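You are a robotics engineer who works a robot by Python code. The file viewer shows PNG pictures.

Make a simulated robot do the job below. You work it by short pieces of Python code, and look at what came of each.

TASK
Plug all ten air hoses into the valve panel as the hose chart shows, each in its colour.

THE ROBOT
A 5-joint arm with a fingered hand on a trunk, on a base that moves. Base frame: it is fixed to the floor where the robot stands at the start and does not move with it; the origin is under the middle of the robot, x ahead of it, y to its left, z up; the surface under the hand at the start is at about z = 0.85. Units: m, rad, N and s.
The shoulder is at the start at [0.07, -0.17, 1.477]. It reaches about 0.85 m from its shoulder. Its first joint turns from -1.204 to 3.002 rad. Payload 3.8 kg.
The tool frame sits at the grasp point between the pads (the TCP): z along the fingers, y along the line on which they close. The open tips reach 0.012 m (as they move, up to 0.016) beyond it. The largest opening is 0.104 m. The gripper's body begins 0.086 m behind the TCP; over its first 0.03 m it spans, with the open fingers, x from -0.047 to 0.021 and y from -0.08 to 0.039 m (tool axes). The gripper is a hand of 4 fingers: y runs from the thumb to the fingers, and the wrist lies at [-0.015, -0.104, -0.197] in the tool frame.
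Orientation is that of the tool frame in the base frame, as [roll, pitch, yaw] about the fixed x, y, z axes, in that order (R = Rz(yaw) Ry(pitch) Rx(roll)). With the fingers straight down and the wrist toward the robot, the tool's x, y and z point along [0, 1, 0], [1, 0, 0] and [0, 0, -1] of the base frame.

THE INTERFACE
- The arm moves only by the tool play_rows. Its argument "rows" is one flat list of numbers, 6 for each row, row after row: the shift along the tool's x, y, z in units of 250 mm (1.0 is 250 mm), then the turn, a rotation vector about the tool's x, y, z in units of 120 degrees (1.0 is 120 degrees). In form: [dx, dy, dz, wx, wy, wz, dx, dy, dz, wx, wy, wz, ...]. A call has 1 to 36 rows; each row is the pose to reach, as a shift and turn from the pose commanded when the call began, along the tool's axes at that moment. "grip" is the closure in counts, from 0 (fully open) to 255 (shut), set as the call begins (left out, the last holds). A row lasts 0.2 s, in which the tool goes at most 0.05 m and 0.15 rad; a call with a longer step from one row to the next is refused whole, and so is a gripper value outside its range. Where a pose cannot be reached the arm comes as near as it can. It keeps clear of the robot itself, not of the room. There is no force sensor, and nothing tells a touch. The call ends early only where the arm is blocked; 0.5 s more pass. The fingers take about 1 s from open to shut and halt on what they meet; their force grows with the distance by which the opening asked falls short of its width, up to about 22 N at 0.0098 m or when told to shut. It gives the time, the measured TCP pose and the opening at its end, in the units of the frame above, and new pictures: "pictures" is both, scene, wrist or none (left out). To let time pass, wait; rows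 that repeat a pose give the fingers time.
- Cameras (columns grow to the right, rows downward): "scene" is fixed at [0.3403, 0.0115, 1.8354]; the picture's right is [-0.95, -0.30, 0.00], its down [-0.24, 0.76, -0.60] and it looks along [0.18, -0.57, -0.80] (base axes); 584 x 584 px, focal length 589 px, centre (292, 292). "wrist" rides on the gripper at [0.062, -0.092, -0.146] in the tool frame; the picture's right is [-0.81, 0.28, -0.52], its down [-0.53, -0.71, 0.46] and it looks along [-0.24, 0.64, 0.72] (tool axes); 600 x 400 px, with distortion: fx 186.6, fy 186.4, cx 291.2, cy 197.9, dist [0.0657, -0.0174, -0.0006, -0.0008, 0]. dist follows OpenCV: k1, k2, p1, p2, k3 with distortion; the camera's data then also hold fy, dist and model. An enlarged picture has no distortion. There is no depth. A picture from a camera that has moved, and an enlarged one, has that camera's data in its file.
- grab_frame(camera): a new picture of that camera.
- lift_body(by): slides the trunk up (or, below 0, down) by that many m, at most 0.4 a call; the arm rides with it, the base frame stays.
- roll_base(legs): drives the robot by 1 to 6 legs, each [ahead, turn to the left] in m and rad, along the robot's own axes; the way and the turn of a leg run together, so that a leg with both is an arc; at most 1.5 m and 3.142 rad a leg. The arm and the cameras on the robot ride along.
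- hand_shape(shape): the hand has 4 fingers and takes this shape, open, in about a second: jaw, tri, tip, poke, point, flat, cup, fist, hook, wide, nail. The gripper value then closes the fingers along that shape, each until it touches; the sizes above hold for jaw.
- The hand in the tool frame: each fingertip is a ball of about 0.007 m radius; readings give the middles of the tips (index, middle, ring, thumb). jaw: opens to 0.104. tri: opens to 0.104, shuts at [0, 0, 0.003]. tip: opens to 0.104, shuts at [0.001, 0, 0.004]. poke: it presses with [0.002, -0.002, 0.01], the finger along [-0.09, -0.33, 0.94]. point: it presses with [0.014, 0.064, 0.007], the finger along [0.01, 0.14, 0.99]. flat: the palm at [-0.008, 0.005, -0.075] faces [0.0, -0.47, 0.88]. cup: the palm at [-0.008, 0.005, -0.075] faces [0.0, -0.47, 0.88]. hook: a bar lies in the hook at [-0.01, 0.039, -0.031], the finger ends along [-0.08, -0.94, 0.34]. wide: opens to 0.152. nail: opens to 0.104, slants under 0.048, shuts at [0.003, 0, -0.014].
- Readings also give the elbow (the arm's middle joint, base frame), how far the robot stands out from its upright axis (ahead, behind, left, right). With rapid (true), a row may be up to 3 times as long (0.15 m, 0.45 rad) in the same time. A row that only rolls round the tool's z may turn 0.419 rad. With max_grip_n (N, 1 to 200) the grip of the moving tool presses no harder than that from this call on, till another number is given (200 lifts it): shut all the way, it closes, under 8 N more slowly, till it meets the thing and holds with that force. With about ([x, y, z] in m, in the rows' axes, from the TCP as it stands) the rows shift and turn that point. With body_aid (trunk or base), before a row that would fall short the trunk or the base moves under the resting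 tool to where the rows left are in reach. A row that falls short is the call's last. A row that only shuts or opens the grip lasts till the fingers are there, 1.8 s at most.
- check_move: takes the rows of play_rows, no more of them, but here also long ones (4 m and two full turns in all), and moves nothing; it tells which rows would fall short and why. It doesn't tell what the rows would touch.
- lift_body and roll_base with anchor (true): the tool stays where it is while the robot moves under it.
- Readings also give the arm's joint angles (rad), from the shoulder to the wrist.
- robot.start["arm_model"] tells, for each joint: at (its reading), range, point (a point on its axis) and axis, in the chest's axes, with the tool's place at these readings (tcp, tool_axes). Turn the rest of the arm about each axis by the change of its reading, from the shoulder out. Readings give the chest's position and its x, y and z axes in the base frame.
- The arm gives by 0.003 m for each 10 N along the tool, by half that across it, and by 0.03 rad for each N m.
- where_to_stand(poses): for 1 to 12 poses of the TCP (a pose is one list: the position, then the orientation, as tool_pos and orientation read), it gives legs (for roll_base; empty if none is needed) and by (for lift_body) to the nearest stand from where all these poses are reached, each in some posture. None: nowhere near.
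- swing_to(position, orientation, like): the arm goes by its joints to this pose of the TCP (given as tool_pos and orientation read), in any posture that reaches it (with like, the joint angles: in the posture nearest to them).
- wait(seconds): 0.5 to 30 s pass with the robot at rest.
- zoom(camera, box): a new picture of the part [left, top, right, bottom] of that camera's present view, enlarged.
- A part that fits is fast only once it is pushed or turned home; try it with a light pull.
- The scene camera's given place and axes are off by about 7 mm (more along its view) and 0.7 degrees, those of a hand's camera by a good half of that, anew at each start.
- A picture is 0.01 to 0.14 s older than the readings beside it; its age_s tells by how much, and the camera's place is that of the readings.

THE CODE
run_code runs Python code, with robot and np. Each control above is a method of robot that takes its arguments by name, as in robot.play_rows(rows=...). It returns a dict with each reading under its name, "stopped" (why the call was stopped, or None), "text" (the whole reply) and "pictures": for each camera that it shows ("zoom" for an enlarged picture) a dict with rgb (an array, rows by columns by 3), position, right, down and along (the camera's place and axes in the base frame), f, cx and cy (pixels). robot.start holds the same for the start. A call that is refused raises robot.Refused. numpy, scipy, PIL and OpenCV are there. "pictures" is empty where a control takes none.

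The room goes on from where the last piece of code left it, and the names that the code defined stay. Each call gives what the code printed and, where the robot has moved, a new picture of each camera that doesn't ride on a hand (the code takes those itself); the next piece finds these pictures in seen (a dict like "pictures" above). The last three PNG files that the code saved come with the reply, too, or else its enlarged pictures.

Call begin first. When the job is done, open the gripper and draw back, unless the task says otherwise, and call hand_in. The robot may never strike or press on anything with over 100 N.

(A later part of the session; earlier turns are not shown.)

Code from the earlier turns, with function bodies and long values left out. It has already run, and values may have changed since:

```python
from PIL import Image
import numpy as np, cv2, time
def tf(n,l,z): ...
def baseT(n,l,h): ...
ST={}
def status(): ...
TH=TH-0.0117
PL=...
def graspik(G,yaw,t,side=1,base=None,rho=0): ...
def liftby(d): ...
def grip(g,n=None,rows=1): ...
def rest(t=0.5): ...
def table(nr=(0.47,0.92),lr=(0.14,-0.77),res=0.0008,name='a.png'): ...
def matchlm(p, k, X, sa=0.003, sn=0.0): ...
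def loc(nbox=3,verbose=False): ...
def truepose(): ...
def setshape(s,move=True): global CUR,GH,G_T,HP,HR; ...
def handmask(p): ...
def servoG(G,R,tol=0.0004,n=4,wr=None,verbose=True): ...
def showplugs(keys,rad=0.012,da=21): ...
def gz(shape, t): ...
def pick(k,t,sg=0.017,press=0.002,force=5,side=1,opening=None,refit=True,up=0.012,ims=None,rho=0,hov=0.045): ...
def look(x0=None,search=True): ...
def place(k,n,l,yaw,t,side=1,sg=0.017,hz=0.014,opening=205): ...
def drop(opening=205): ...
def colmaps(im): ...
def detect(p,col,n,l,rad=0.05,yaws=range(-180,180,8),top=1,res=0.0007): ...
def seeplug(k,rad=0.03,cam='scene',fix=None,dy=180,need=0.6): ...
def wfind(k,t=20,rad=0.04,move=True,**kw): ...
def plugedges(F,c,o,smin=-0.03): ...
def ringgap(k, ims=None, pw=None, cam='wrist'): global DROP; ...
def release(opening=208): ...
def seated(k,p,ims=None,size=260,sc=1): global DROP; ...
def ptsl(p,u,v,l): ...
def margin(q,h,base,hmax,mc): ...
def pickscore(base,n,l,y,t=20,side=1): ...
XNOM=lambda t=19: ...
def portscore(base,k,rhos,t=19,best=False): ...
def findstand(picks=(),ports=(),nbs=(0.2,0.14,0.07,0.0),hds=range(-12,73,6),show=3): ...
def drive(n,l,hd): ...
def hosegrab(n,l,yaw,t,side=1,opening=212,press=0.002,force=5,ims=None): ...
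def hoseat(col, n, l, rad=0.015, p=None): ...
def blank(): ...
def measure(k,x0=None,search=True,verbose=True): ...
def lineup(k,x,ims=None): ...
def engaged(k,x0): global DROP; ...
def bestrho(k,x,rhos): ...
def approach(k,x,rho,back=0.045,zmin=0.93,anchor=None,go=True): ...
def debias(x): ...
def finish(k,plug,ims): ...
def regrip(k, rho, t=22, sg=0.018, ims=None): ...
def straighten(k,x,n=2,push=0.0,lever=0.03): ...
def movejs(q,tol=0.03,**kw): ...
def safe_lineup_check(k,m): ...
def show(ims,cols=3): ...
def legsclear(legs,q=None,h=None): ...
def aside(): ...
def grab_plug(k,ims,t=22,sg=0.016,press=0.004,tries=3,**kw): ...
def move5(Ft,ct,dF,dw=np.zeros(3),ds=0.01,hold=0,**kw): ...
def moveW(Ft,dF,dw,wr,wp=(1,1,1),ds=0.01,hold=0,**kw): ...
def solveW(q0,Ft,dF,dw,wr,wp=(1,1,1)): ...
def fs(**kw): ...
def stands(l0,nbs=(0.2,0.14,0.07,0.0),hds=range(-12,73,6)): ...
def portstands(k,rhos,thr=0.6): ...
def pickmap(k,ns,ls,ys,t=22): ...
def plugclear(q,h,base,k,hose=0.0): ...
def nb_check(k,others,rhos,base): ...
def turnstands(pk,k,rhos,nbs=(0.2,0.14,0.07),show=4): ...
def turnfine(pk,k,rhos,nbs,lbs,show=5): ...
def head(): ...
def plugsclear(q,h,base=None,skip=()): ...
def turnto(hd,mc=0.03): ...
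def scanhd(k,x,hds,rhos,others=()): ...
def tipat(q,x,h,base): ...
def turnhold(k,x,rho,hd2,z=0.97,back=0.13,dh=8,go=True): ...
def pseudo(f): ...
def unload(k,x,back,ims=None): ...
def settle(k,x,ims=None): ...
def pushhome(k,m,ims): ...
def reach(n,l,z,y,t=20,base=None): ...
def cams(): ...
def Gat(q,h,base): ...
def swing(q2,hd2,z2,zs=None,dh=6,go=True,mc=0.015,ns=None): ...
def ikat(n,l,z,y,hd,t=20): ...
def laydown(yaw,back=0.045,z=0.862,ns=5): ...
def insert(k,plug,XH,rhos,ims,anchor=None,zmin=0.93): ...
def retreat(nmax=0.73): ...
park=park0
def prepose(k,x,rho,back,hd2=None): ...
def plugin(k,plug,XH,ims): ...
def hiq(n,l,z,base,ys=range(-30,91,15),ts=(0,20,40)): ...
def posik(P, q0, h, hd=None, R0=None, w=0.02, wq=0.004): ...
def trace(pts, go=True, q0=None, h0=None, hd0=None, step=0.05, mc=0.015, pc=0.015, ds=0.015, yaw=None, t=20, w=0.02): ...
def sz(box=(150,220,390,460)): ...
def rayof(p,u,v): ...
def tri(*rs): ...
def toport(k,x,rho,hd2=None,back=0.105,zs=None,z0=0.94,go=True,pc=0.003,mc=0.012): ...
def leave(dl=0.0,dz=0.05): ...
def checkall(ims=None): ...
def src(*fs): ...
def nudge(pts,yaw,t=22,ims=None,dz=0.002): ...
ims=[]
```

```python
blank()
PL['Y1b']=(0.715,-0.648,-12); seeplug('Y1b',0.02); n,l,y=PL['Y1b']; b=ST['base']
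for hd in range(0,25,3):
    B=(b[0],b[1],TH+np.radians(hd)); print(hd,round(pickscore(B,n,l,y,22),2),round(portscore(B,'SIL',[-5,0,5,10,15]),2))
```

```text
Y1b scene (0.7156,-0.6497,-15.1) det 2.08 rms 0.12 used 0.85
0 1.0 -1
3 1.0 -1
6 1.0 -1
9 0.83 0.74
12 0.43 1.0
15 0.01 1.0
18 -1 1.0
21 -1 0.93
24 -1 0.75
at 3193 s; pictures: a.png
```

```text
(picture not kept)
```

```python
blank()
turnto(8)
ims=[]
try:
    XH=grab_plug('Y1b',ims,opening=204)
    print(XH); status()
    scanhd('SIL',XH,[9,12,15,18],[-10,-5,0,5,10],others=['LOA','LOB'])
finally: show(ims[-6:])
```

```text
tcp(T) [ 0.4747 -0.5726  1.0031] q [-0.997  1.297  1.901 -1.253  2.201] h 1.470 base(T) [ 0.1856 -0.027 ] hd 8.0 w 0.0207
pick Y1b [ 0.36  0.76  0.74 -0.96  1.88] 1.34 ('table', 0.007) ('table', 0.052)
  refit [-0.5 -0.1] 0.6 rms 0.12 used 0.91
  err [ -2.2  -0.7 -19.6] [-0.1 -0.   0.6] loc 0
  err [ -0.6   0.4 -19.5] [ 0.2 -0.1  0.6] loc 0
  down [-0.3  1.  -3.4] [[0.0024, 0.0186, -0.0141], [0.0033, -0.0184, -0.0165]]
  width 0.0096 0.0075
  F [17.6 -3.3 -7. ] pitch 23.1 side -3.6 grip at -15.1 off y -0.3 out -2.0 rms 0.08 used 0.86 sd [0.2 0.4 0.6 0.7 0.5]
  F [17.2 -3.1 -5.9] pitch 22.7 side -2.8 grip at -15.1 off y -0.4 out -0.8 rms 0.08 used 0.85 sd [0.2 0.4 0.6 0.7 0.5]
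[ 0.0172 -0.0031 -0.0059  0.3957 -0.0484]
tcp(T) [ 0.7185 -0.6517  0.8516] q [ 0.349  0.763  0.749 -0.969  1.881] h 1.345 base(T) [ 0.1875 -0.027 ] hd 8.0 w 0.0051
9 5 [ 0.98  0.78  0.84 -1.42  1.35] 1.304 m 1.00 ('muf', 0.031) [('LOA', 0.0736), ('LOB', 0.0703)]
9 5 [ 0.87  0.73  0.69 -1.2   1.44] 1.401 m 0.85 ('muf', 0.031) [('LOA', 0.0736), ('LOB', 0.0703)]
9 10 [ 1.16  0.79  0.76 -1.51  1.27] 1.249 m 1.00 ('muf', 0.031) [('LOA', 0.0747), ('LOB', 0.0679)]
12 0 [ 0.9   0.86  0.96 -1.46  1.38] 1.286 m 1.00 ('muf', 0.031) [('LOA', 0.0725), ('LOB', 0.0718)]
12 0 [ 0.76  0.81  0.83 -1.25  1.49] 1.389 m 1.00 ('muf', 0.031) [('LOA', 0.0725), ('LOB', 0.0718)]
12 5 [ 1.08  0.86  0.88 -1.55  1.28] 1.233 m 1.00 ('muf', 0.031) [('LOA', 0.0736), ('LOB', 0.0703)]
12 5 [ 0.85  0.75  0.47 -0.97  1.49] 1.466 m 0.24 ('muf', 0.031) [('LOA', 0.0736), ('LOB', 0.0703)]
12 10 [ 1.22  0.86  0.77 -1.57  1.23] 1.213 m 1.00 ('muf', 0.031) [('LOA', 0.0747), ('LOB', 0.0679)]
15 -5 [ 0.83  0.94  1.05 -1.5   1.4 ] 1.26 m 1.00 ('muf', 0.031) [('LOA', 0.0714), ('LOB', 0.0734)]
15 -5 [ 0.65  0.88  0.94 -1.28  1.56] 1.377 m 1.00 ('muf', 0.031) [('LOA', 0.0714), ('LOB', 0.0733)]
15 0 [ 1.01  0.94  0.98 -1.58  1.3 ] 1.215 m 1.00 ('muf', 0.031) [('LOA', 0.0725), ('LOB', 0.0718)]
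15 0 [ 0.69  0.81  0.63 -1.03  1.57] 1.462 m 0.30 ('muf', 0.031) [('LOA', 0.0725), ('LOB', 0.0718)]
15 5 [ 1.14  0.94  0.88 -1.6   1.24] 1.196 m 0.99 ('muf', 0.031) [('LOA', 0.0736), ('LOB', 0.0703)]
15 10 [ 1.25  0.93  0.77 -1.61  1.21] 1.188 m 0.97 ('muf', 0.031) [('LOA', 0.0748), ('LOB', 0.0679)]
18 -10 [ 0.79  1.04  1.12 -1.55  1.4 ] 1.224 m 1.00 ('muf', 0.032) [('LOA', 0.0703), ('LOB', 0.0749)]
18 -10 [ 0.52  0.96  1.01 -1.29  1.64] 1.372 m 1.00 ('muf', 0.032) [('LOA', 0.0703), ('LOB', 0.0749)]
18 -5 [ 0.95  1.03  1.05 -1.6   1.31] 1.192 m 1.00 ('muf', 0.031) [('LOA', 0.0714), ('LOB', 0.0734)]
18 -5 [ 0.55  0.88  0.77 -1.09  1.66] 1.45 m 0.50 ('muf', 0.031) [('LOA', 0.0714), ('LOB', 0.0733)]
18 0 [ 1.07  1.02  0.96 -1.62  1.25] 1.177 m 0.92 ('muf', 0.031) [('LOA', 0.0725), ('LOB', 0.0719)]
18 5 [ 1.18  1.01  0.87 -1.64  1.21] 1.17 m 0.83 ('muf', 0.031) [('LOA', 0.0737), ('LOB', 0.0703)]
18 10 [ 1.28  1.    0.76 -1.63  1.18] 1.169 m 0.81 ('muf', 0.031) [('LOA', 0.0748), ('LOB', 0.0679)]
at 3210 s; pictures: scene, a.png
```

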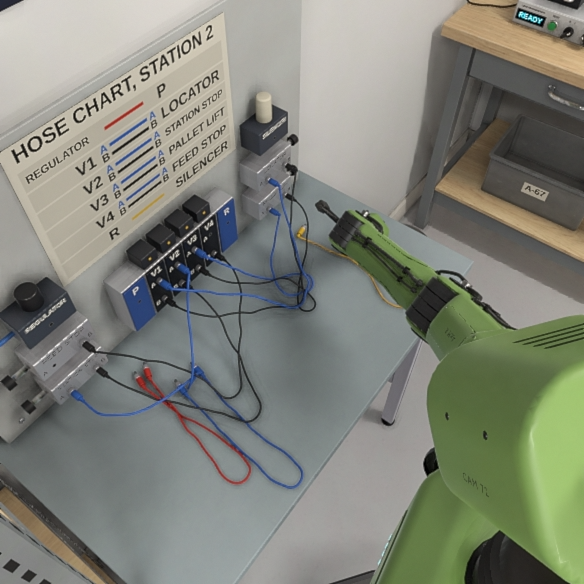

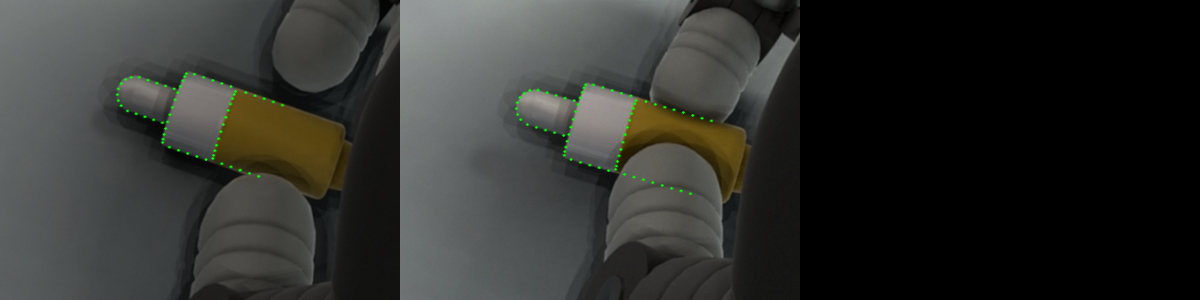

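```python
blank()
liftby(0.12)
toport('SIL',XH,0,hd2=12,zs=1.05)
ims=cams(); show(ims)
```

```text
toport SIL h 1.285 back 0.105 [ 0.56  0.96  1.33 -1.55  1.53]
  hd 9 h 1.483 clear 0.115 plugs 0.083 LOB G [ 0.73 -0.64  1.  ] .. [ 0.74 -0.66  1.08]
  hd 10 h 1.422 clear 0.108 plugs 0.090 LOB G [ 0.75 -0.65  1.08] .. [ 0.76 -0.65  1.1 ]
  hd 11 h 1.348 clear 0.105 plugs 0.090 LOB G [ 0.77 -0.64  1.1 ] .. [ 0.77 -0.63  1.1 ]
  hd 12 h 1.284 clear 0.099 plugs 0.084 LOA G [ 0.78 -0.62  1.1 ] .. [ 0.77 -0.59  1.1 ]
tcp(T) [ 0.7677 -0.5947  1.0861] q [ 0.159  1.157  1.655 -1.627  1.796] h 1.284 base(T) [ 0.187  -0.0283] hd 12.0 w 0.0052
at 3233 s; pictures: scene, a.png
```

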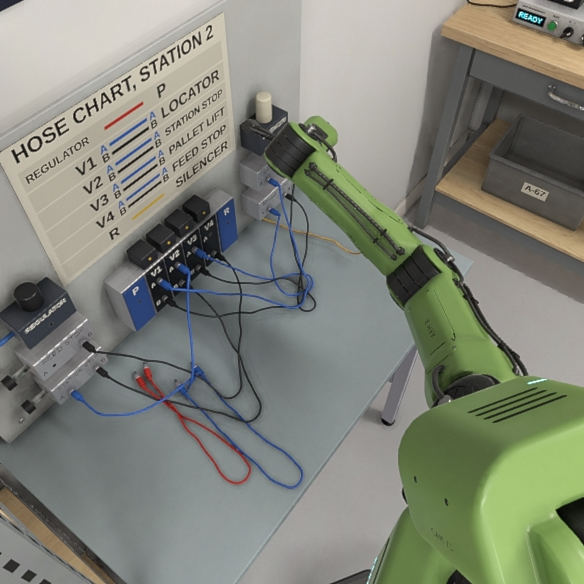

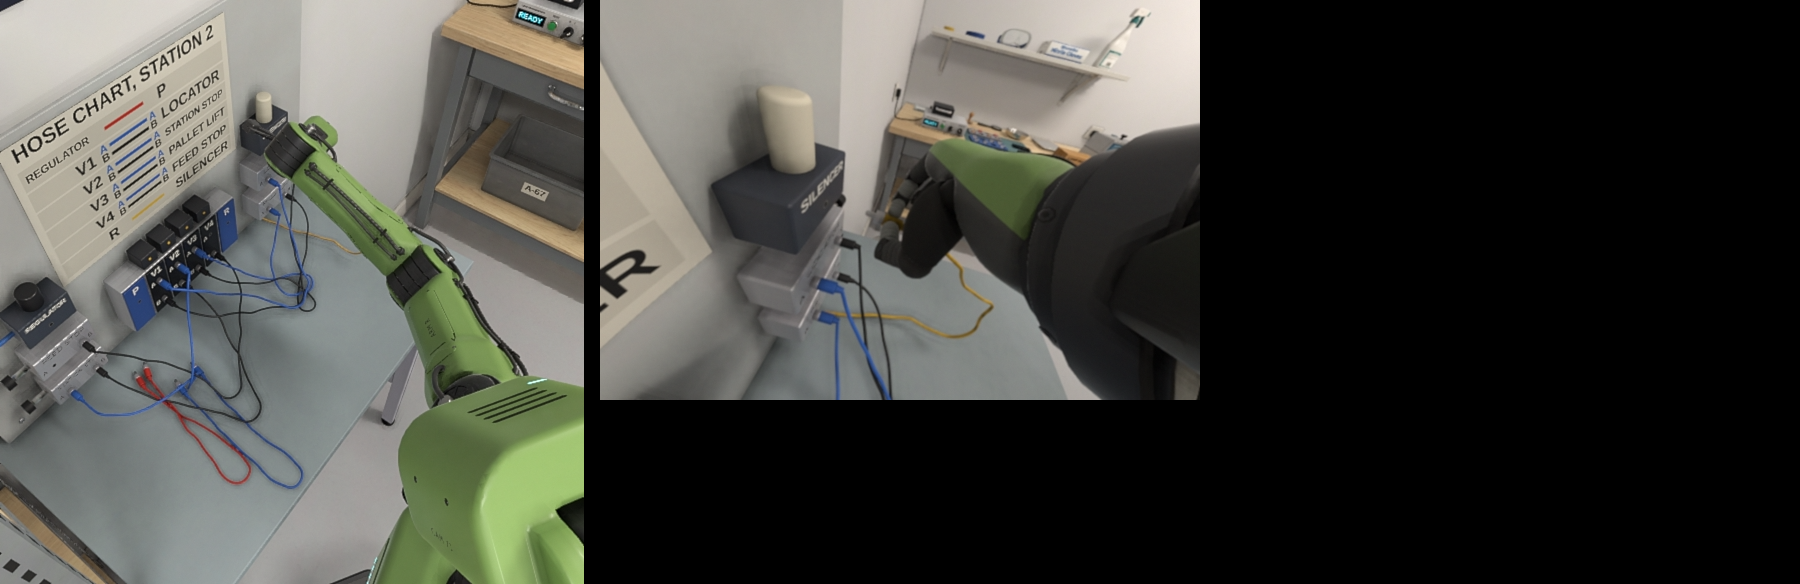

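```python
blank()
ims=[]
try:
    plugin('SIL','Y1b',XH,ims)
finally:
    show(ims[-6:])
```

```text
tip [-36.5  -3.6   1.1] yaw -0.9 pit 7.1 | t 15.8 s -0.3 at -16.2 y 0.6 out 0.5 rms 0.11 u 0.84 w 5.2 | loc 12
 tip [-16.1   1.6   0.3] yaw 1.9 pit 0.0 | t 15.9 s -0.8 at -16.2 y 1.0 out 0.8 rms 0.12 u 0.81 w 5.2 | loc 12
 tip [-9.3 -0.6 -0.7] yaw -2.7 pit -1.4 | t 17.4 s 2.1 at -16.0 y 0.9 out 1.1 rms 0.12 u 0.87 w 5.4 | loc 5
 tip [-3.8 -0.5  0. ] yaw -1.2 pit -0.5 | t 17.4 s 2.1 at -16.0 y 0.9 out 1.0 rms 0.12 u 0.86 w 5.4 | loc 4
 clearance when home ('muf', 0.021)
 F [-5.7 -0.1  1.5] yaw 0.0 pit -4.1 G [-19.5   0.7   3.2] | t 21.2 at -13.8 out 0.7 rms 0.11 u 0.78 w 4.8 | loc 0
 F [-3.8 -1.1  0.6] yaw 2.6 pit -3.4 G [-16.   -0.8   2.2] | t 20.8 at -12.2 out 0.7 rms 0.07 u 0.67 w 4.7 | loc 0
 F [ 0.4 -0.1 -1.2] yaw 2.1 pit -2.6 G [-11.5   0.2   0.5] | t 20.3 at -11.9 out 1.0 rms 0.14 u 0.67 w 4.8 | loc 0
   (np.float64(-0.64), 16.2, array([ 1.7, -0.1]))
 cmd 20.0 slip 2.0
   unload (np.float64(-0.02), 12.0, array([-0.6,  5.3]))
   unload (np.float64(-0.02), 17.9, array([0.5, 3.8]))
   unloaded (np.float64(-0.54), 18.5, array([ 0., -1.]))
SIL seated: gap -0.01 off [0.1 0. ] ang [-1.7 -0.5] rms 0.07 used 0.94 loc 12
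at 3254 s; pictures: scene, a.png
```

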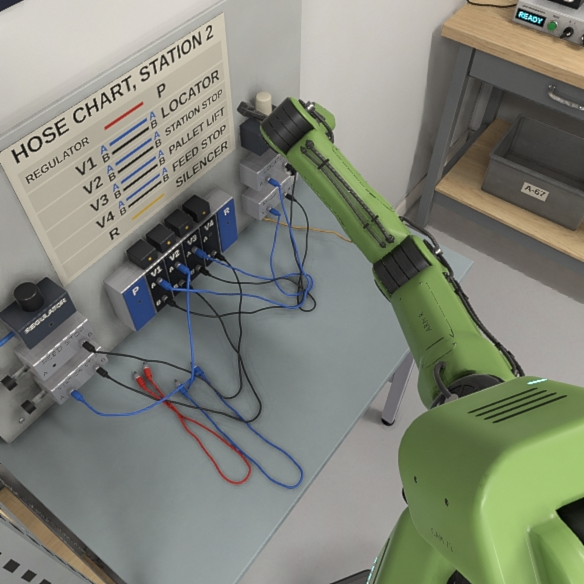

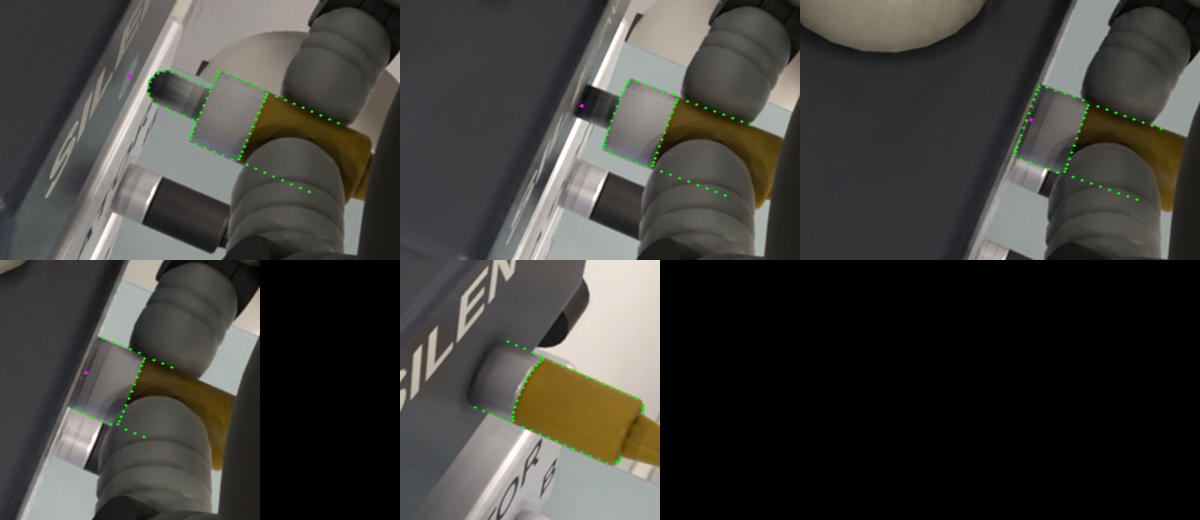

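```python
blank()
leave(dz=0.04)
im=table((0.47,0.95),(-0.30,-0.77),0.0005,'a.png')
Image.fromarray(sz([230,120,420,310])).save('b.png')
```

```text
to [ 0.73 -0.59  1.16  1.32 11.97] q [ 0.32  1.13  1.63 -1.89  1.47] err 0.000 clear 0.052 sil plugs 0.022 SIL yaw 1 tilt 25
at 3267 s; pictures: scene, a.png, b.png
```

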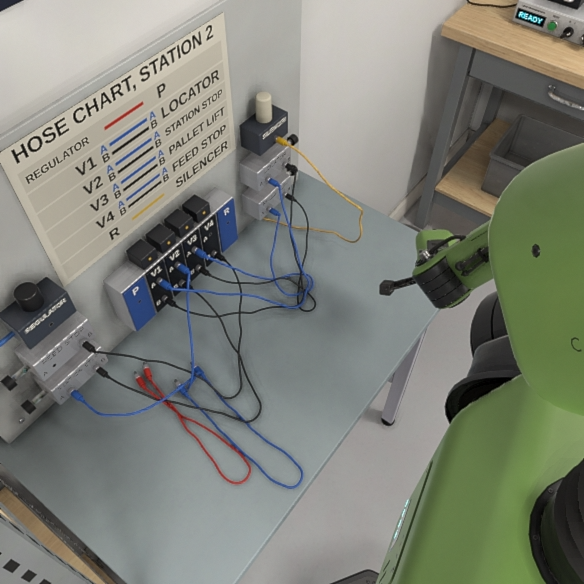

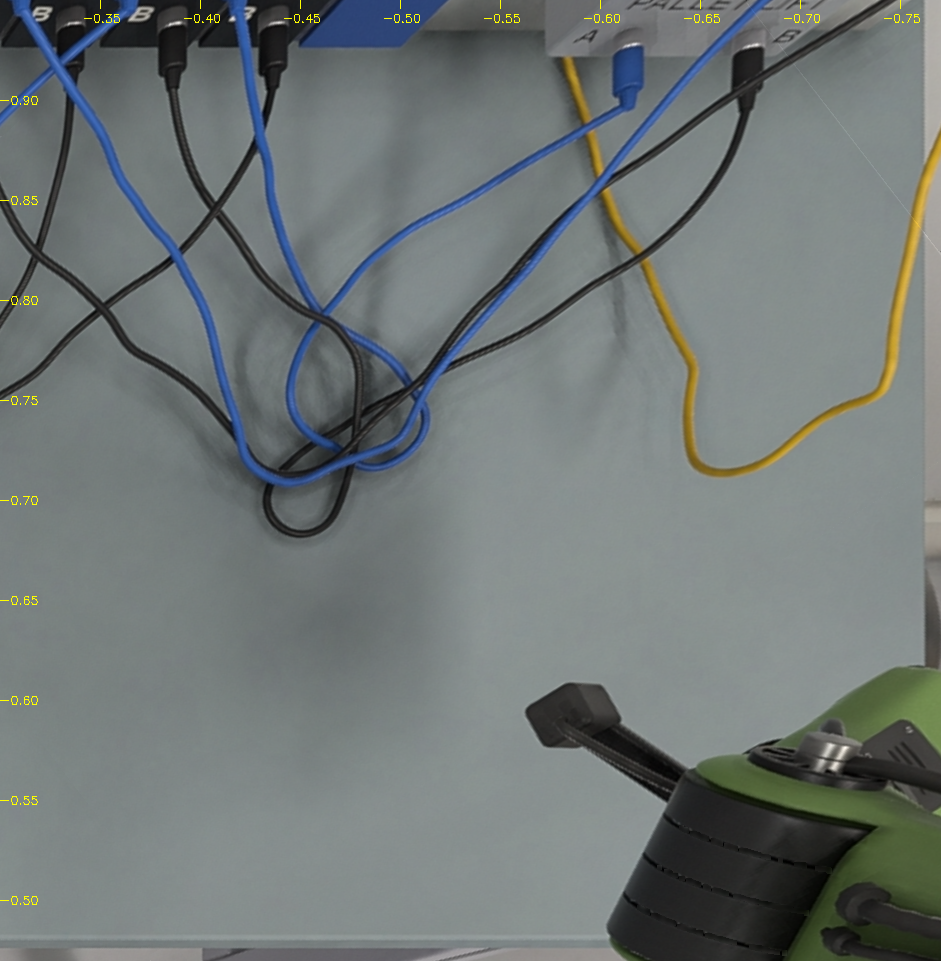

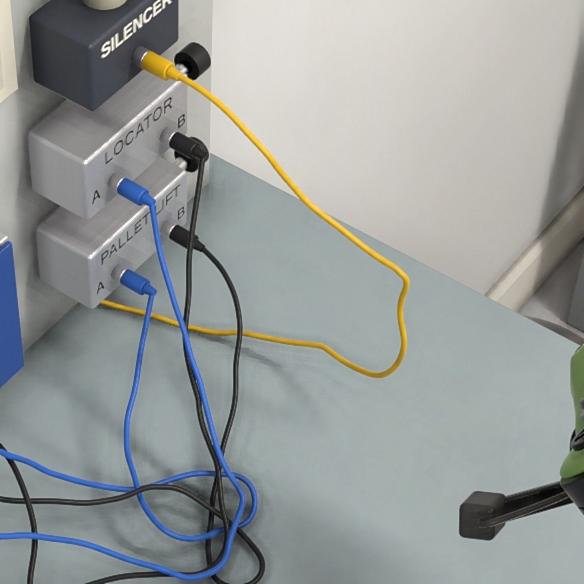

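```python
blank()
print(hoseat('B',0.535,-0.124),hoseat('B',0.535,-0.174))
out=[]
for nb in (-0.14,-0.07,0.0,0.07):
    for lb in np.arange(-0.35,0.36,0.1):
        a=[(round(float(pickscore(baseT(nb,lb,np.radians(hd)),0.535,-0.124,0,22)),2),hd) for hd in range(-30,85,6)]
        b=[(round(float(pickscore(baseT(nb,lb,np.radians(hd)),0.56,-0.58,70,22)),2),hd) for hd in range(-30,85,6)]
        print(nb,round(lb,2),'grab',[h for s,h in a if s>0.5],'lay',[h for s,h in b if s>0.5])
```

```text
(np.float64(0.5350087857252162), np.float64(-0.12442221048631165), 1.19208866961824) (np.float64(0.5350115105867108), np.float64(-0.17390275056362825), -6.750207661015384)
-0.14 -0.35 grab [] lay [36, 42, 48, 54, 60]
-0.14 -0.25 grab [72] lay [24, 30, 42, 48, 54]
-0.14 -0.15 grab [] lay [30, 42]
-0.14 -0.05 grab [54] lay []
-0.14 0.05 grab [42, 48] lay []
-0.14 0.15 grab [30, 36] lay []
-0.14 0.25 grab [24, 30] lay []
-0.14 0.35 grab [18, 24] lay []
-0.07 -0.35 grab [] lay [24, 30, 36, 42]
-0.07 -0.25 grab [] lay [18, 24, 30, 36, 42, 48, 78, 84]
-0.07 -0.15 grab [] lay [18, 30, 36, 42]
-0.07 -0.05 grab [54] lay [30]
-0.07 0.05 grab [42, 48] lay []
-0.07 0.15 grab [30, 36] lay []
-0.07 0.25 grab [18, 24, 30] lay []
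-0.07 0.35 grab [6, 12, 18] lay []
0.0 -0.35 grab [] lay [18, 30, 36]
0.0 -0.25 grab [] lay [6, 12, 18, 24, 30, 36]
0.0 -0.15 grab [] lay [6, 12, 24, 30, 36, 42, 66]
0.0 -0.05 grab [] lay [12, 24, 30]
0.0 0.05 grab [48] lay []
0.0 0.15 grab [30, 36] lay []
0.0 0.25 grab [12, 18, 24] lay []
0.0 0.35 grab [0, 6, 12, 18] lay []
0.07 -0.35 grab [] lay [12, 24]
0.07 -0.25 grab [] lay [0, 6, 18, 24]
0.07 -0.15 grab [] lay [0, 6, 18, 24]
0.07 -0.05 grab [] lay [0, 6, 12, 18, 24, 30]
0.07 0.05 grab [] lay [18]
0.07 0.15 grab [30, 36, 42] lay []
0.07 0.25 grab [12, 18, 24, 30] lay []
0.07 0.35 grab [-6, 0, 6, 12, 18] lay []
at 3267 s; pictures: a.png
```

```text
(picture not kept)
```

```python
blank()
for nb in (-0.03,-0.07):
    for lb in (-0.02,-0.06,-0.10):
        for y in (0,10):
            a=[(round(float(pickscore(baseT(nb,lb,np.radians(hd)),0.535,-0.124,y,22)),2),hd) for hd in range(40,70,3)]
            print(nb,lb,y,[x for x in a if x[0]>0.3])
```

```text
-0.03 -0.02 0 [(0.54, 52), (0.56, 55)]
-0.03 -0.02 10 [(0.5, 49), (0.82, 52), (0.84, 55), (0.41, 58)]
-0.03 -0.06 0 [(0.66, 58)]
-0.03 -0.06 10 [(0.52, 55), (0.85, 58), (0.48, 61)]
-0.03 -0.1 0 [(0.47, 61)]
-0.03 -0.1 10 [(0.61, 61), (0.54, 64)]
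-0.07 -0.02 0 [(0.42, 49), (0.83, 52), (0.38, 55)]
-0.07 -0.02 10 [(0.43, 46), (0.8, 49), (1.0, 52), (0.58, 55)]
-0.07 -0.06 0 [(0.6, 55), (0.46, 58)]
-0.07 -0.06 10 [(0.51, 52), (0.87, 55), (0.67, 58)]
-0.07 -0.1 0 [(0.38, 58), (0.53, 61)]
-0.07 -0.1 10 [(0.63, 58), (0.76, 61)]
at 3267 s; pictures: a.png
```

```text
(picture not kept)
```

```python
blank()
drive(-0.07,-0.06,42); turnto(55)
print(pickscore(ST['base'],0.535,-0.124,8,22))
tr=np.radians(22); q0,h0=graspik(tf(0.535,-0.124,0.857),np.radians(8),tr,1); print(q0,h0)
P1=[(0.50,-0.13,0.90,h0+0.03,None),(0.44,-0.16,1.0,h0+0.1,52),(0.45,-0.20,1.12,min(1.48,h0+0.2),48),(0.56,-0.26,1.23,1.48,44)]
q1=trace(P1,go=False,q0=q0,h0=h0,w=0.005)
q2=trace([(0.60,-0.27,1.2,1.48,44),(0.56,-0.58,0.867,1.25,28)],go=False,q0=q1,h0=1.48,hd0=44,w=0.01,yaw=70)
```

```text
legs [[0.0, -0.079], [-0.26, 0.0], [0.0, 0.603]] 0.15756357678701394
tcp(T) [ 0.4739 -0.352   1.0051] q [-1.     1.297  1.897 -1.244  2.192] h 1.473 base(T) [-0.0691 -0.0608] hd 42.1 w 0.0199
tcp(T) [ 0.5251 -0.2253  1.0052] q [-1.     1.299  1.897 -1.246  2.194] h 1.473 base(T) [-0.0691 -0.0611] hd 54.9 w 0.0199
0.7710117334233946
[-0.228   0.6827  1.6073 -1.6687  2.5788] 1.3659811881334534
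  to [ 0.5  -0.13  0.9   1.4  54.89] q [-0.31  0.68  1.75 -1.78  2.61] err 0.000 clear 0.017 table plugs 0.292 FDB yaw 8 tilt 21
  to [ 0.44 -0.16  1.    1.47 52.  ] q [-0.48  0.71  2.02 -1.89  2.68] err 0.000 clear 0.068 table plugs 0.324 STB yaw 9 tilt 21
  to [ 0.45 -0.2   1.12  1.48 48.  ] q [-0.78  1.13  2.35 -1.89  2.88] err 0.000 clear 0.154 table plugs 0.376 V1A yaw 27 tilt 32
  to [ 0.56 -0.26  1.23  1.48 44.  ] q [-0.8   1.55  2.12 -1.89  2.88] err 0.019 clear 0.258 rack plugs 0.328 V1A yaw 46 tilt 49
  to [ 0.6  -0.27  1.2   1.48 44.  ] q [-0.79  1.56  2.   -1.74  2.57] err 0.000 clear 0.258 rack plugs 0.297 V1A yaw 51 tilt 43
  to [ 0.56 -0.58  0.87  1.25 28.  ] q [-1.    1.57  1.33 -0.68  2.49] err 0.001 clear 0.002 table plugs 0.233 PLB yaw 50 tilt 22
at 3273 s; pictures: scene, a.png
```

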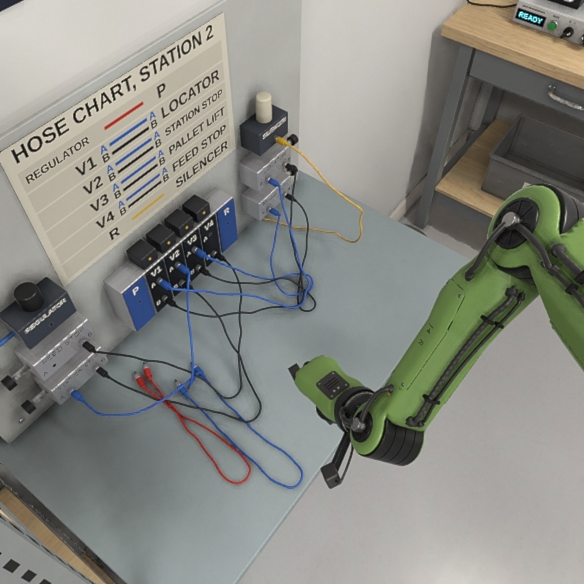

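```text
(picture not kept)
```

```python
blank()
ims=[]
hosegrab(0.533,-0.1244,6,22,opening=212,ims=ims)
grip(255,12); rest()
h0=ST['cp'][2]
trace([(0.50,-0.13,0.90,h0+0.03,None),(0.44,-0.17,1.0,min(1.48,h0+0.1),51)],mc=0.002,w=0.005,step=0.03)
ims+=[cams()[1],sz([120,300,380,560])]
show(ims,2)
```

```text
hose width 0.0002
  to [ 0.5  -0.13  0.9   1.4  54.86] q [-0.29  0.67  1.72 -1.8   2.62] err 0.000 clear 0.020 table plugs 0.290 FDB yaw 6 tilt 21
  to [ 0.44 -0.17  1.    1.47 51.  ] q [-0.47  0.7   2.   -1.89  2.7 ] err 0.000 clear 0.058 table plugs 0.322 FDB yaw 6 tilt 21
at 3305 s; pictures: scene, a.png
```

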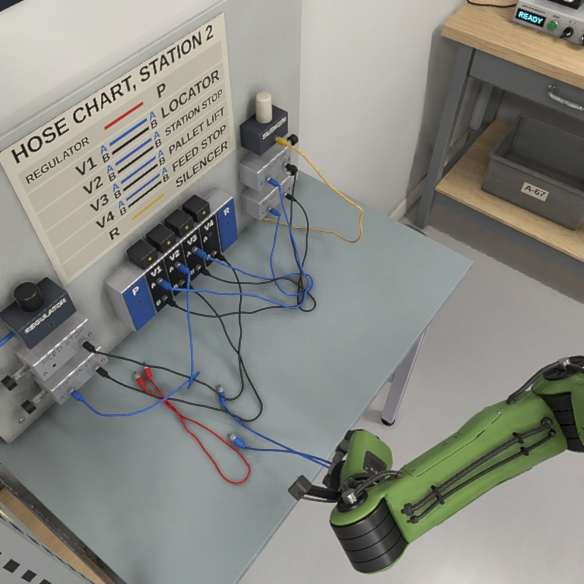

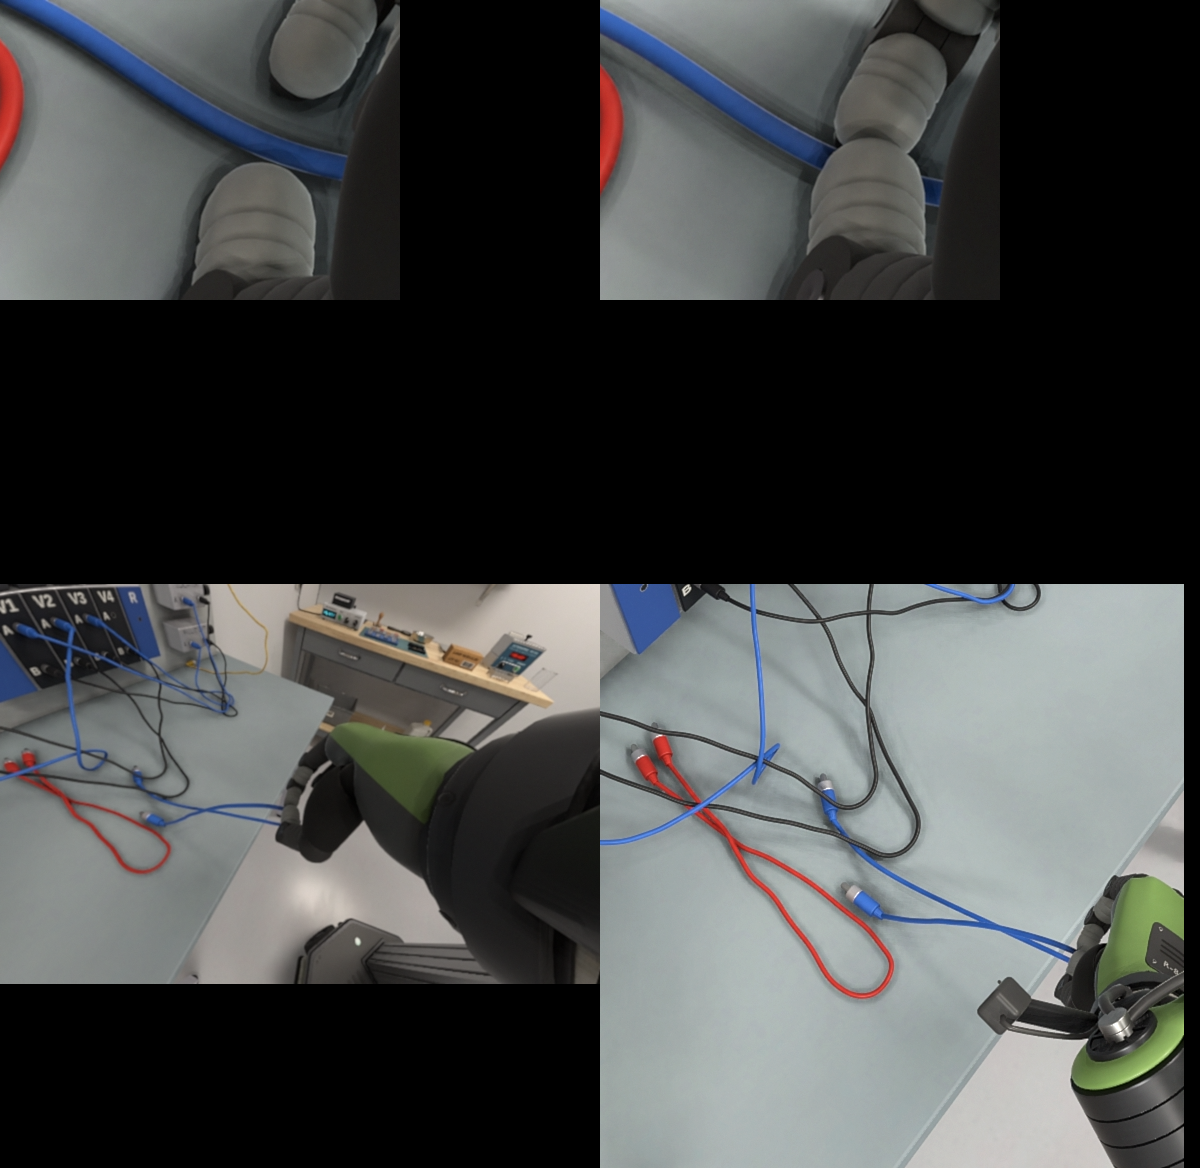

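```python
blank()
ims=[]
trace([(0.44,-0.21,1.08,1.48,48)],mc=0.002,w=0.005,step=0.03)
ims+=[cams()[1],sz([140,300,400,560])]
show(ims,2)
```

```text
to [ 0.44 -0.21  1.08  1.48 48.  ] q [-0.68  0.95  2.24 -1.89  2.85] err 0.000 clear 0.150 table plugs 0.379 V1A yaw 15 tilt 29
at 3316 s; pictures: scene, a.png
```

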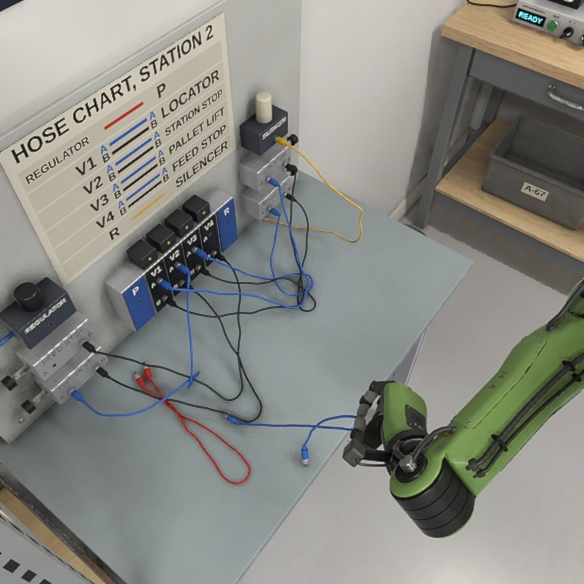

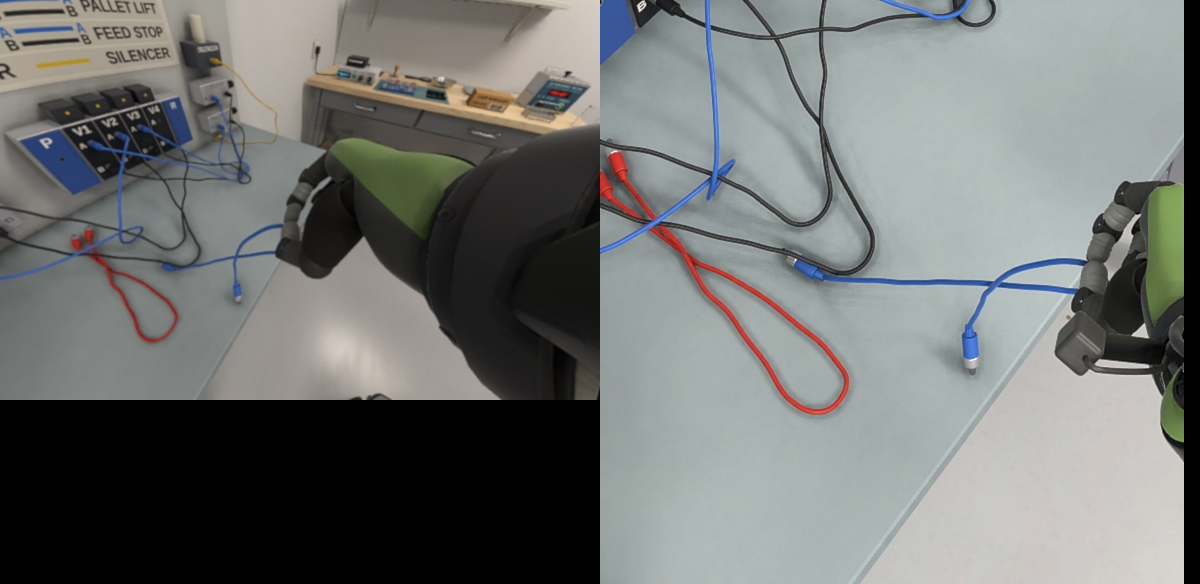

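```python
blank()
ims=[]
trace([(0.47,-0.26,1.14,1.48,45)],mc=0.002,w=0.005,step=0.03)
ims+=[sz([160,280,420,540])]
trace([(0.57,-0.36,1.12,1.48,40)],mc=0.002,w=0.01,step=0.03,yaw=55)
ims+=[sz([180,240,440,500]),cams()[1]]
show(ims,3)
```

```text
to [ 0.47 -0.26  1.14  1.48 45.  ] q [-0.95  1.38  2.29 -1.89  2.88] err 0.000 clear 0.228 table plugs 0.372 V2A yaw 40 tilt 33
  to [ 0.57 -0.36  1.12  1.48 40.  ] q [-1.02  1.57  1.85 -1.44  2.85] err 0.000 clear 0.249 table plugs 0.277 V3A yaw 47 tilt 35
at 3338 s; pictures: scene, a.png
```

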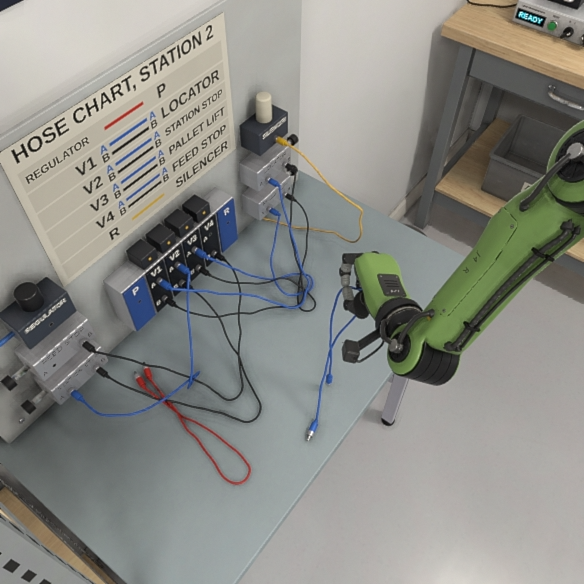

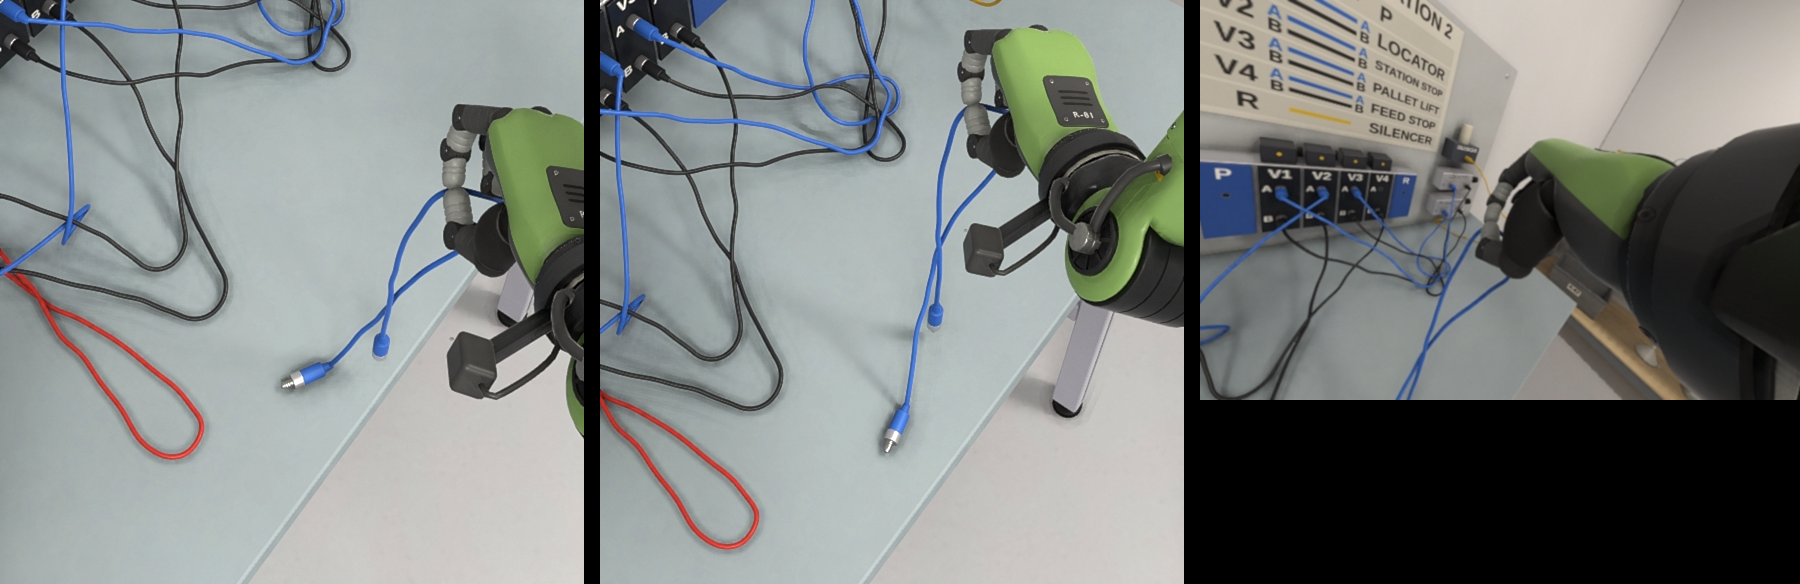

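```python
blank()
ims=[]
trace([(0.63,-0.35,1.17,1.48,40),(0.635,-0.33,1.22,1.48,40)],mc=0.002,w=0.005,step=0.03)
robot.wait(seconds=1.5)
ims+=[sz([180,220,440,480])]
trace([(0.63,-0.34,1.19,1.48,40),(0.595,-0.475,1.03,1.37,33)],mc=0.002,w=0.01,step=0.025,yaw=70)
ims+=[sz([200,220,460,480]),cams()[1]]
show(ims,3)
```

```text
to [ 0.63 -0.35  1.17  1.48 40.  ] q [-0.94  1.64  1.76 -1.43  2.84] err 0.000 clear 0.250 table plugs 0.255 V3A yaw 50 tilt 43
  to [ 0.64 -0.33  1.22  1.48 40.  ] q [-0.87  1.67  1.84 -1.62  2.8 ] err 0.000 clear 0.270 sol plugs 0.255 V3A yaw 50 tilt 50
  to [ 0.63 -0.34  1.19  1.48 40.  ] q [-0.72  1.53  1.81 -1.51  2.39] err 0.000 clear 0.278 sol plugs 0.268 V3A yaw 50 tilt 40
  to [ 0.6  -0.48  1.03  1.37 33.  ] q [-0.89  1.56  1.61 -1.2   2.46] err 0.000 clear 0.156 table plugs 0.218 LOA yaw 47 tilt 35
at 3377 s; pictures: scene, a.png
```

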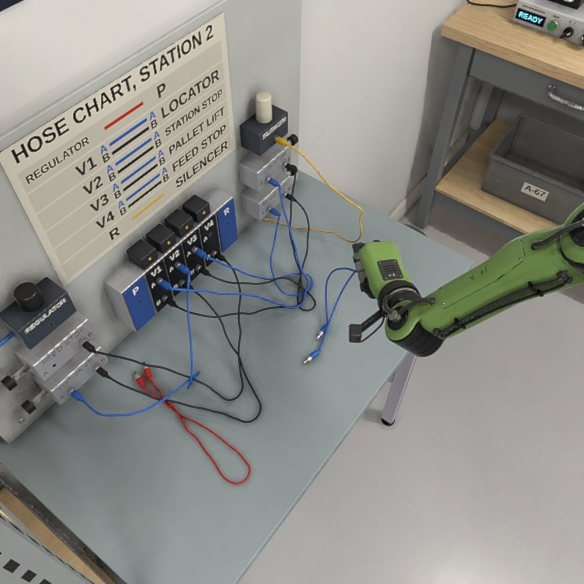

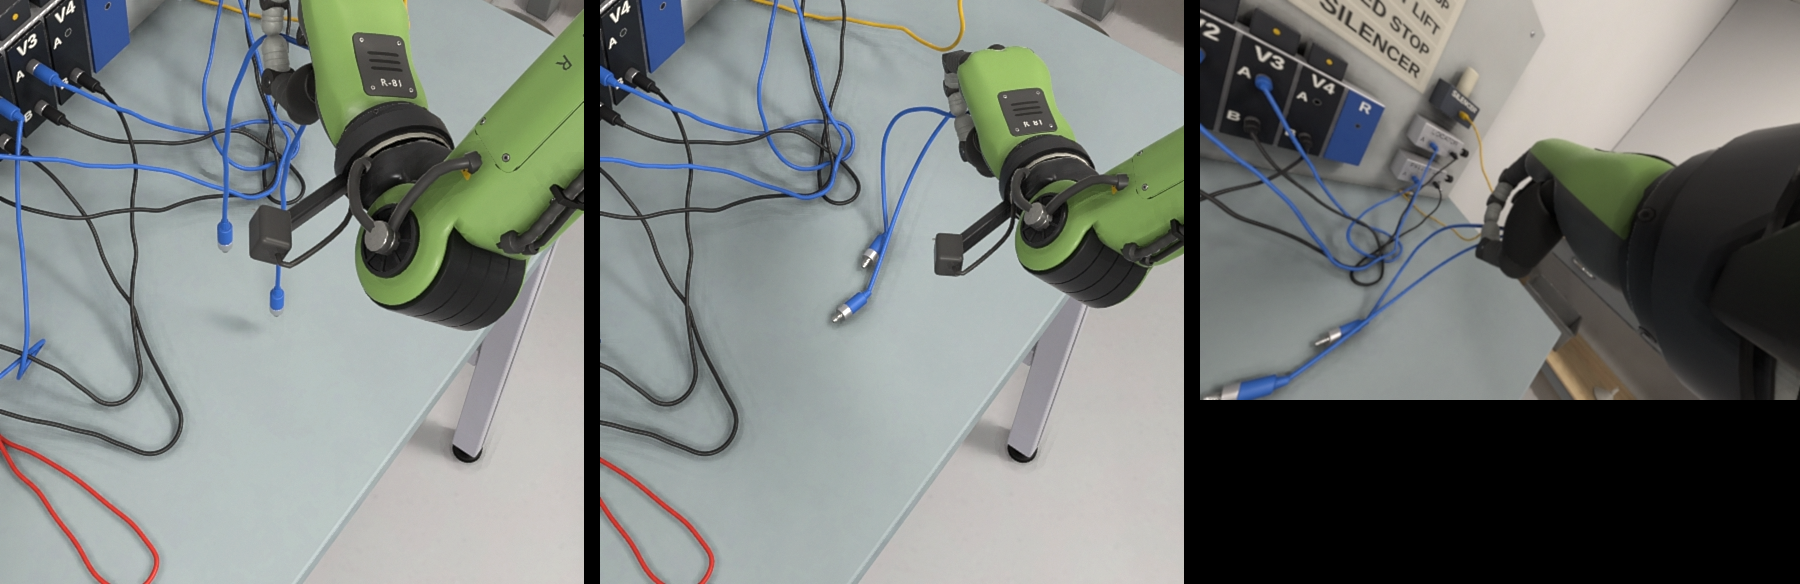

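```python
blank()
ims=[]
trace([(0.575,-0.555,0.93,1.30,30),(0.565,-0.595,0.868,1.25,28)],mc=0.001,w=0.01,step=0.02,yaw=70)
ims+=[sz([240,200,480,440]),cams()[1]]
grip(205,200); rest(); liftby(0.06); rest()
ims+=[cams()[1]]
park(); turnto(30)
show(ims,3)
im=table((0.47,0.90),(-0.10,-0.77),0.0006,'b.png')
```

```text
to [ 0.57 -0.56  0.93  1.3  30.  ] q [-0.99  1.57  1.4  -0.86  2.5 ] err 0.001 clear 0.061 table plugs 0.212 LOA yaw 48 tilt 28
  to [ 0.56 -0.6   0.87  1.25 28.  ] q [-1.    1.57  1.22 -0.5   2.47] err 0.001 clear 0.005 table plugs 0.224 PLA yaw 52 tilt 19
short by [ 0.032 -0.023  0.007 -0.011 -0.033] []
tcp(T) [ 0.402  -0.4585  1.0072] q [-1.019  1.318  1.904 -1.244  2.222] h 1.471 base(T) [-0.0685 -0.0599] hd 30.0 w 0.0205
at 3413 s; pictures: scene, a.png, b.png
```

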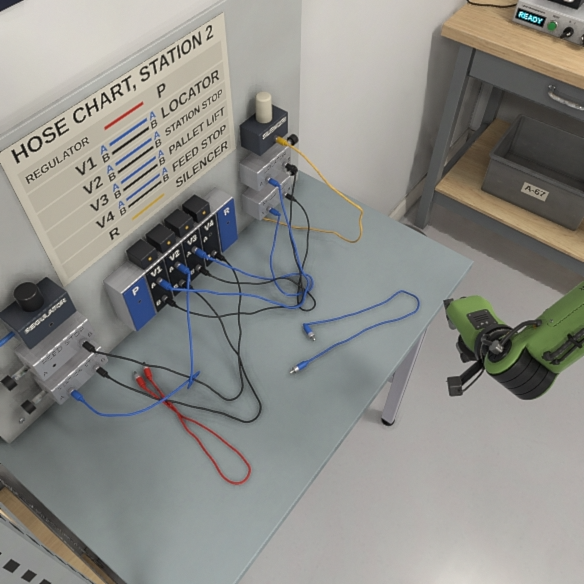

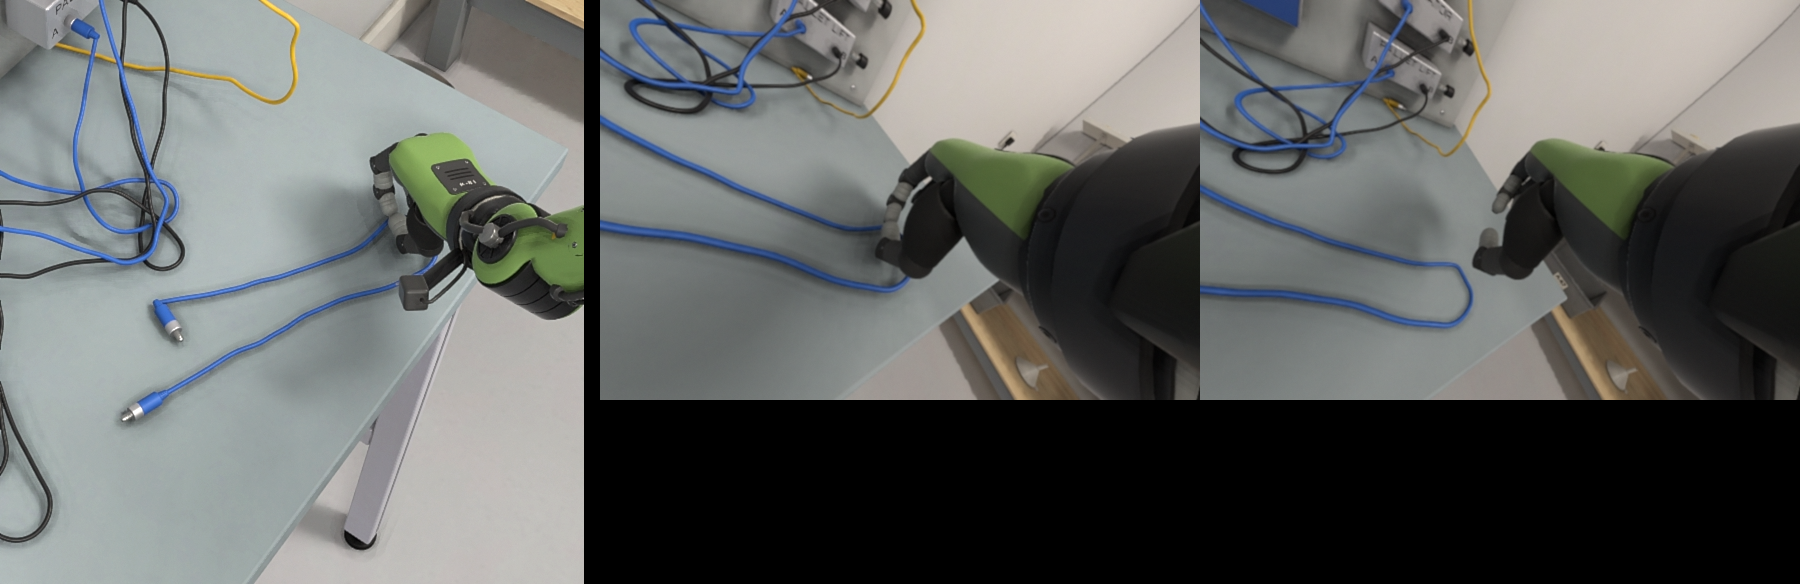

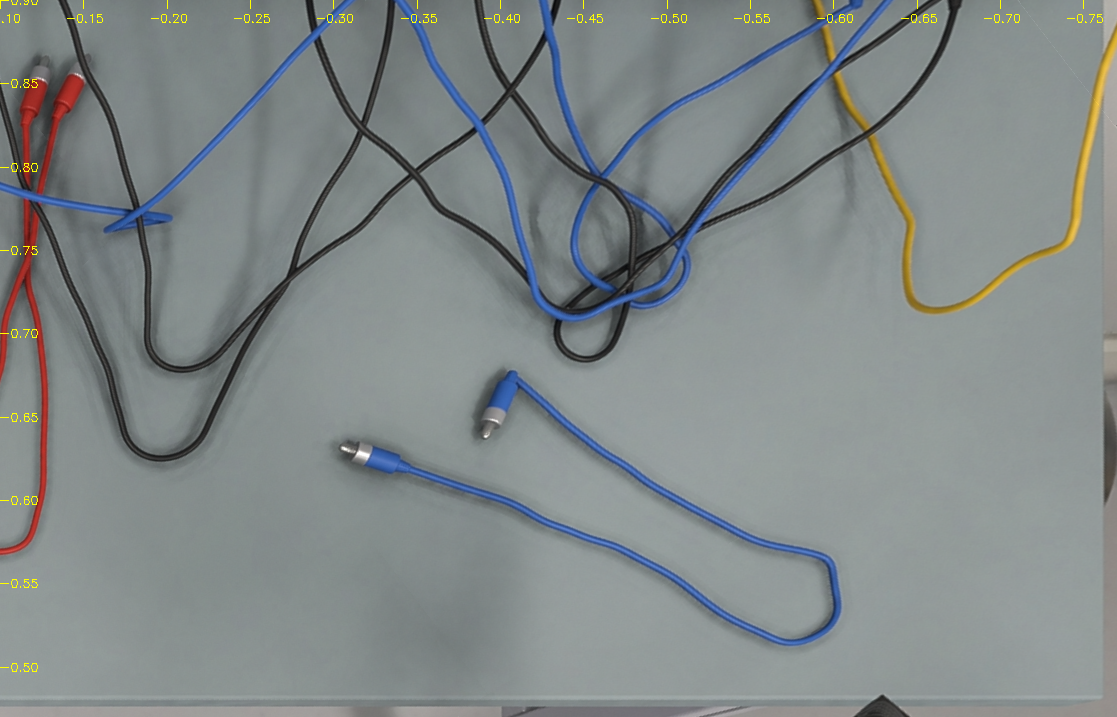

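```python
blank()
PL['B2b']=(0.622,-0.328,75); seeplug('B2b',0.02); n,l,y=PL['B2b']
o=turnfine((n,l,y,22),'FDA',[-10,-5,0,5,10],(0.07,0.14,0.2),np.arange(0.1,0.36,0.04),show=8)
```

```text
B2b scene (0.6229,-0.3273,71.9) det 2.08 rms 0.13 used 0.89
(np.float64(0.6229264709562948), np.float64(-0.3272907578374304), np.float64(71.86937055835728), 22) FDA [(0.9, 0.07, 0.14, 36, 39), (0.9, 0.14, 0.22, 24, 27), (0.9, 0.14, 0.26, 21, 24), (0.9, 0.07, 0.1, 36, 42), (0.9, 0.07, 0.18, 30, 36), (0.9, 0.07, 0.22, 27, 33), (0.9, 0.2, 0.3, 12, 21), (0.83, 0.14, 0.3, 15, 21)]
at 3413 s; pictures: a.png
```

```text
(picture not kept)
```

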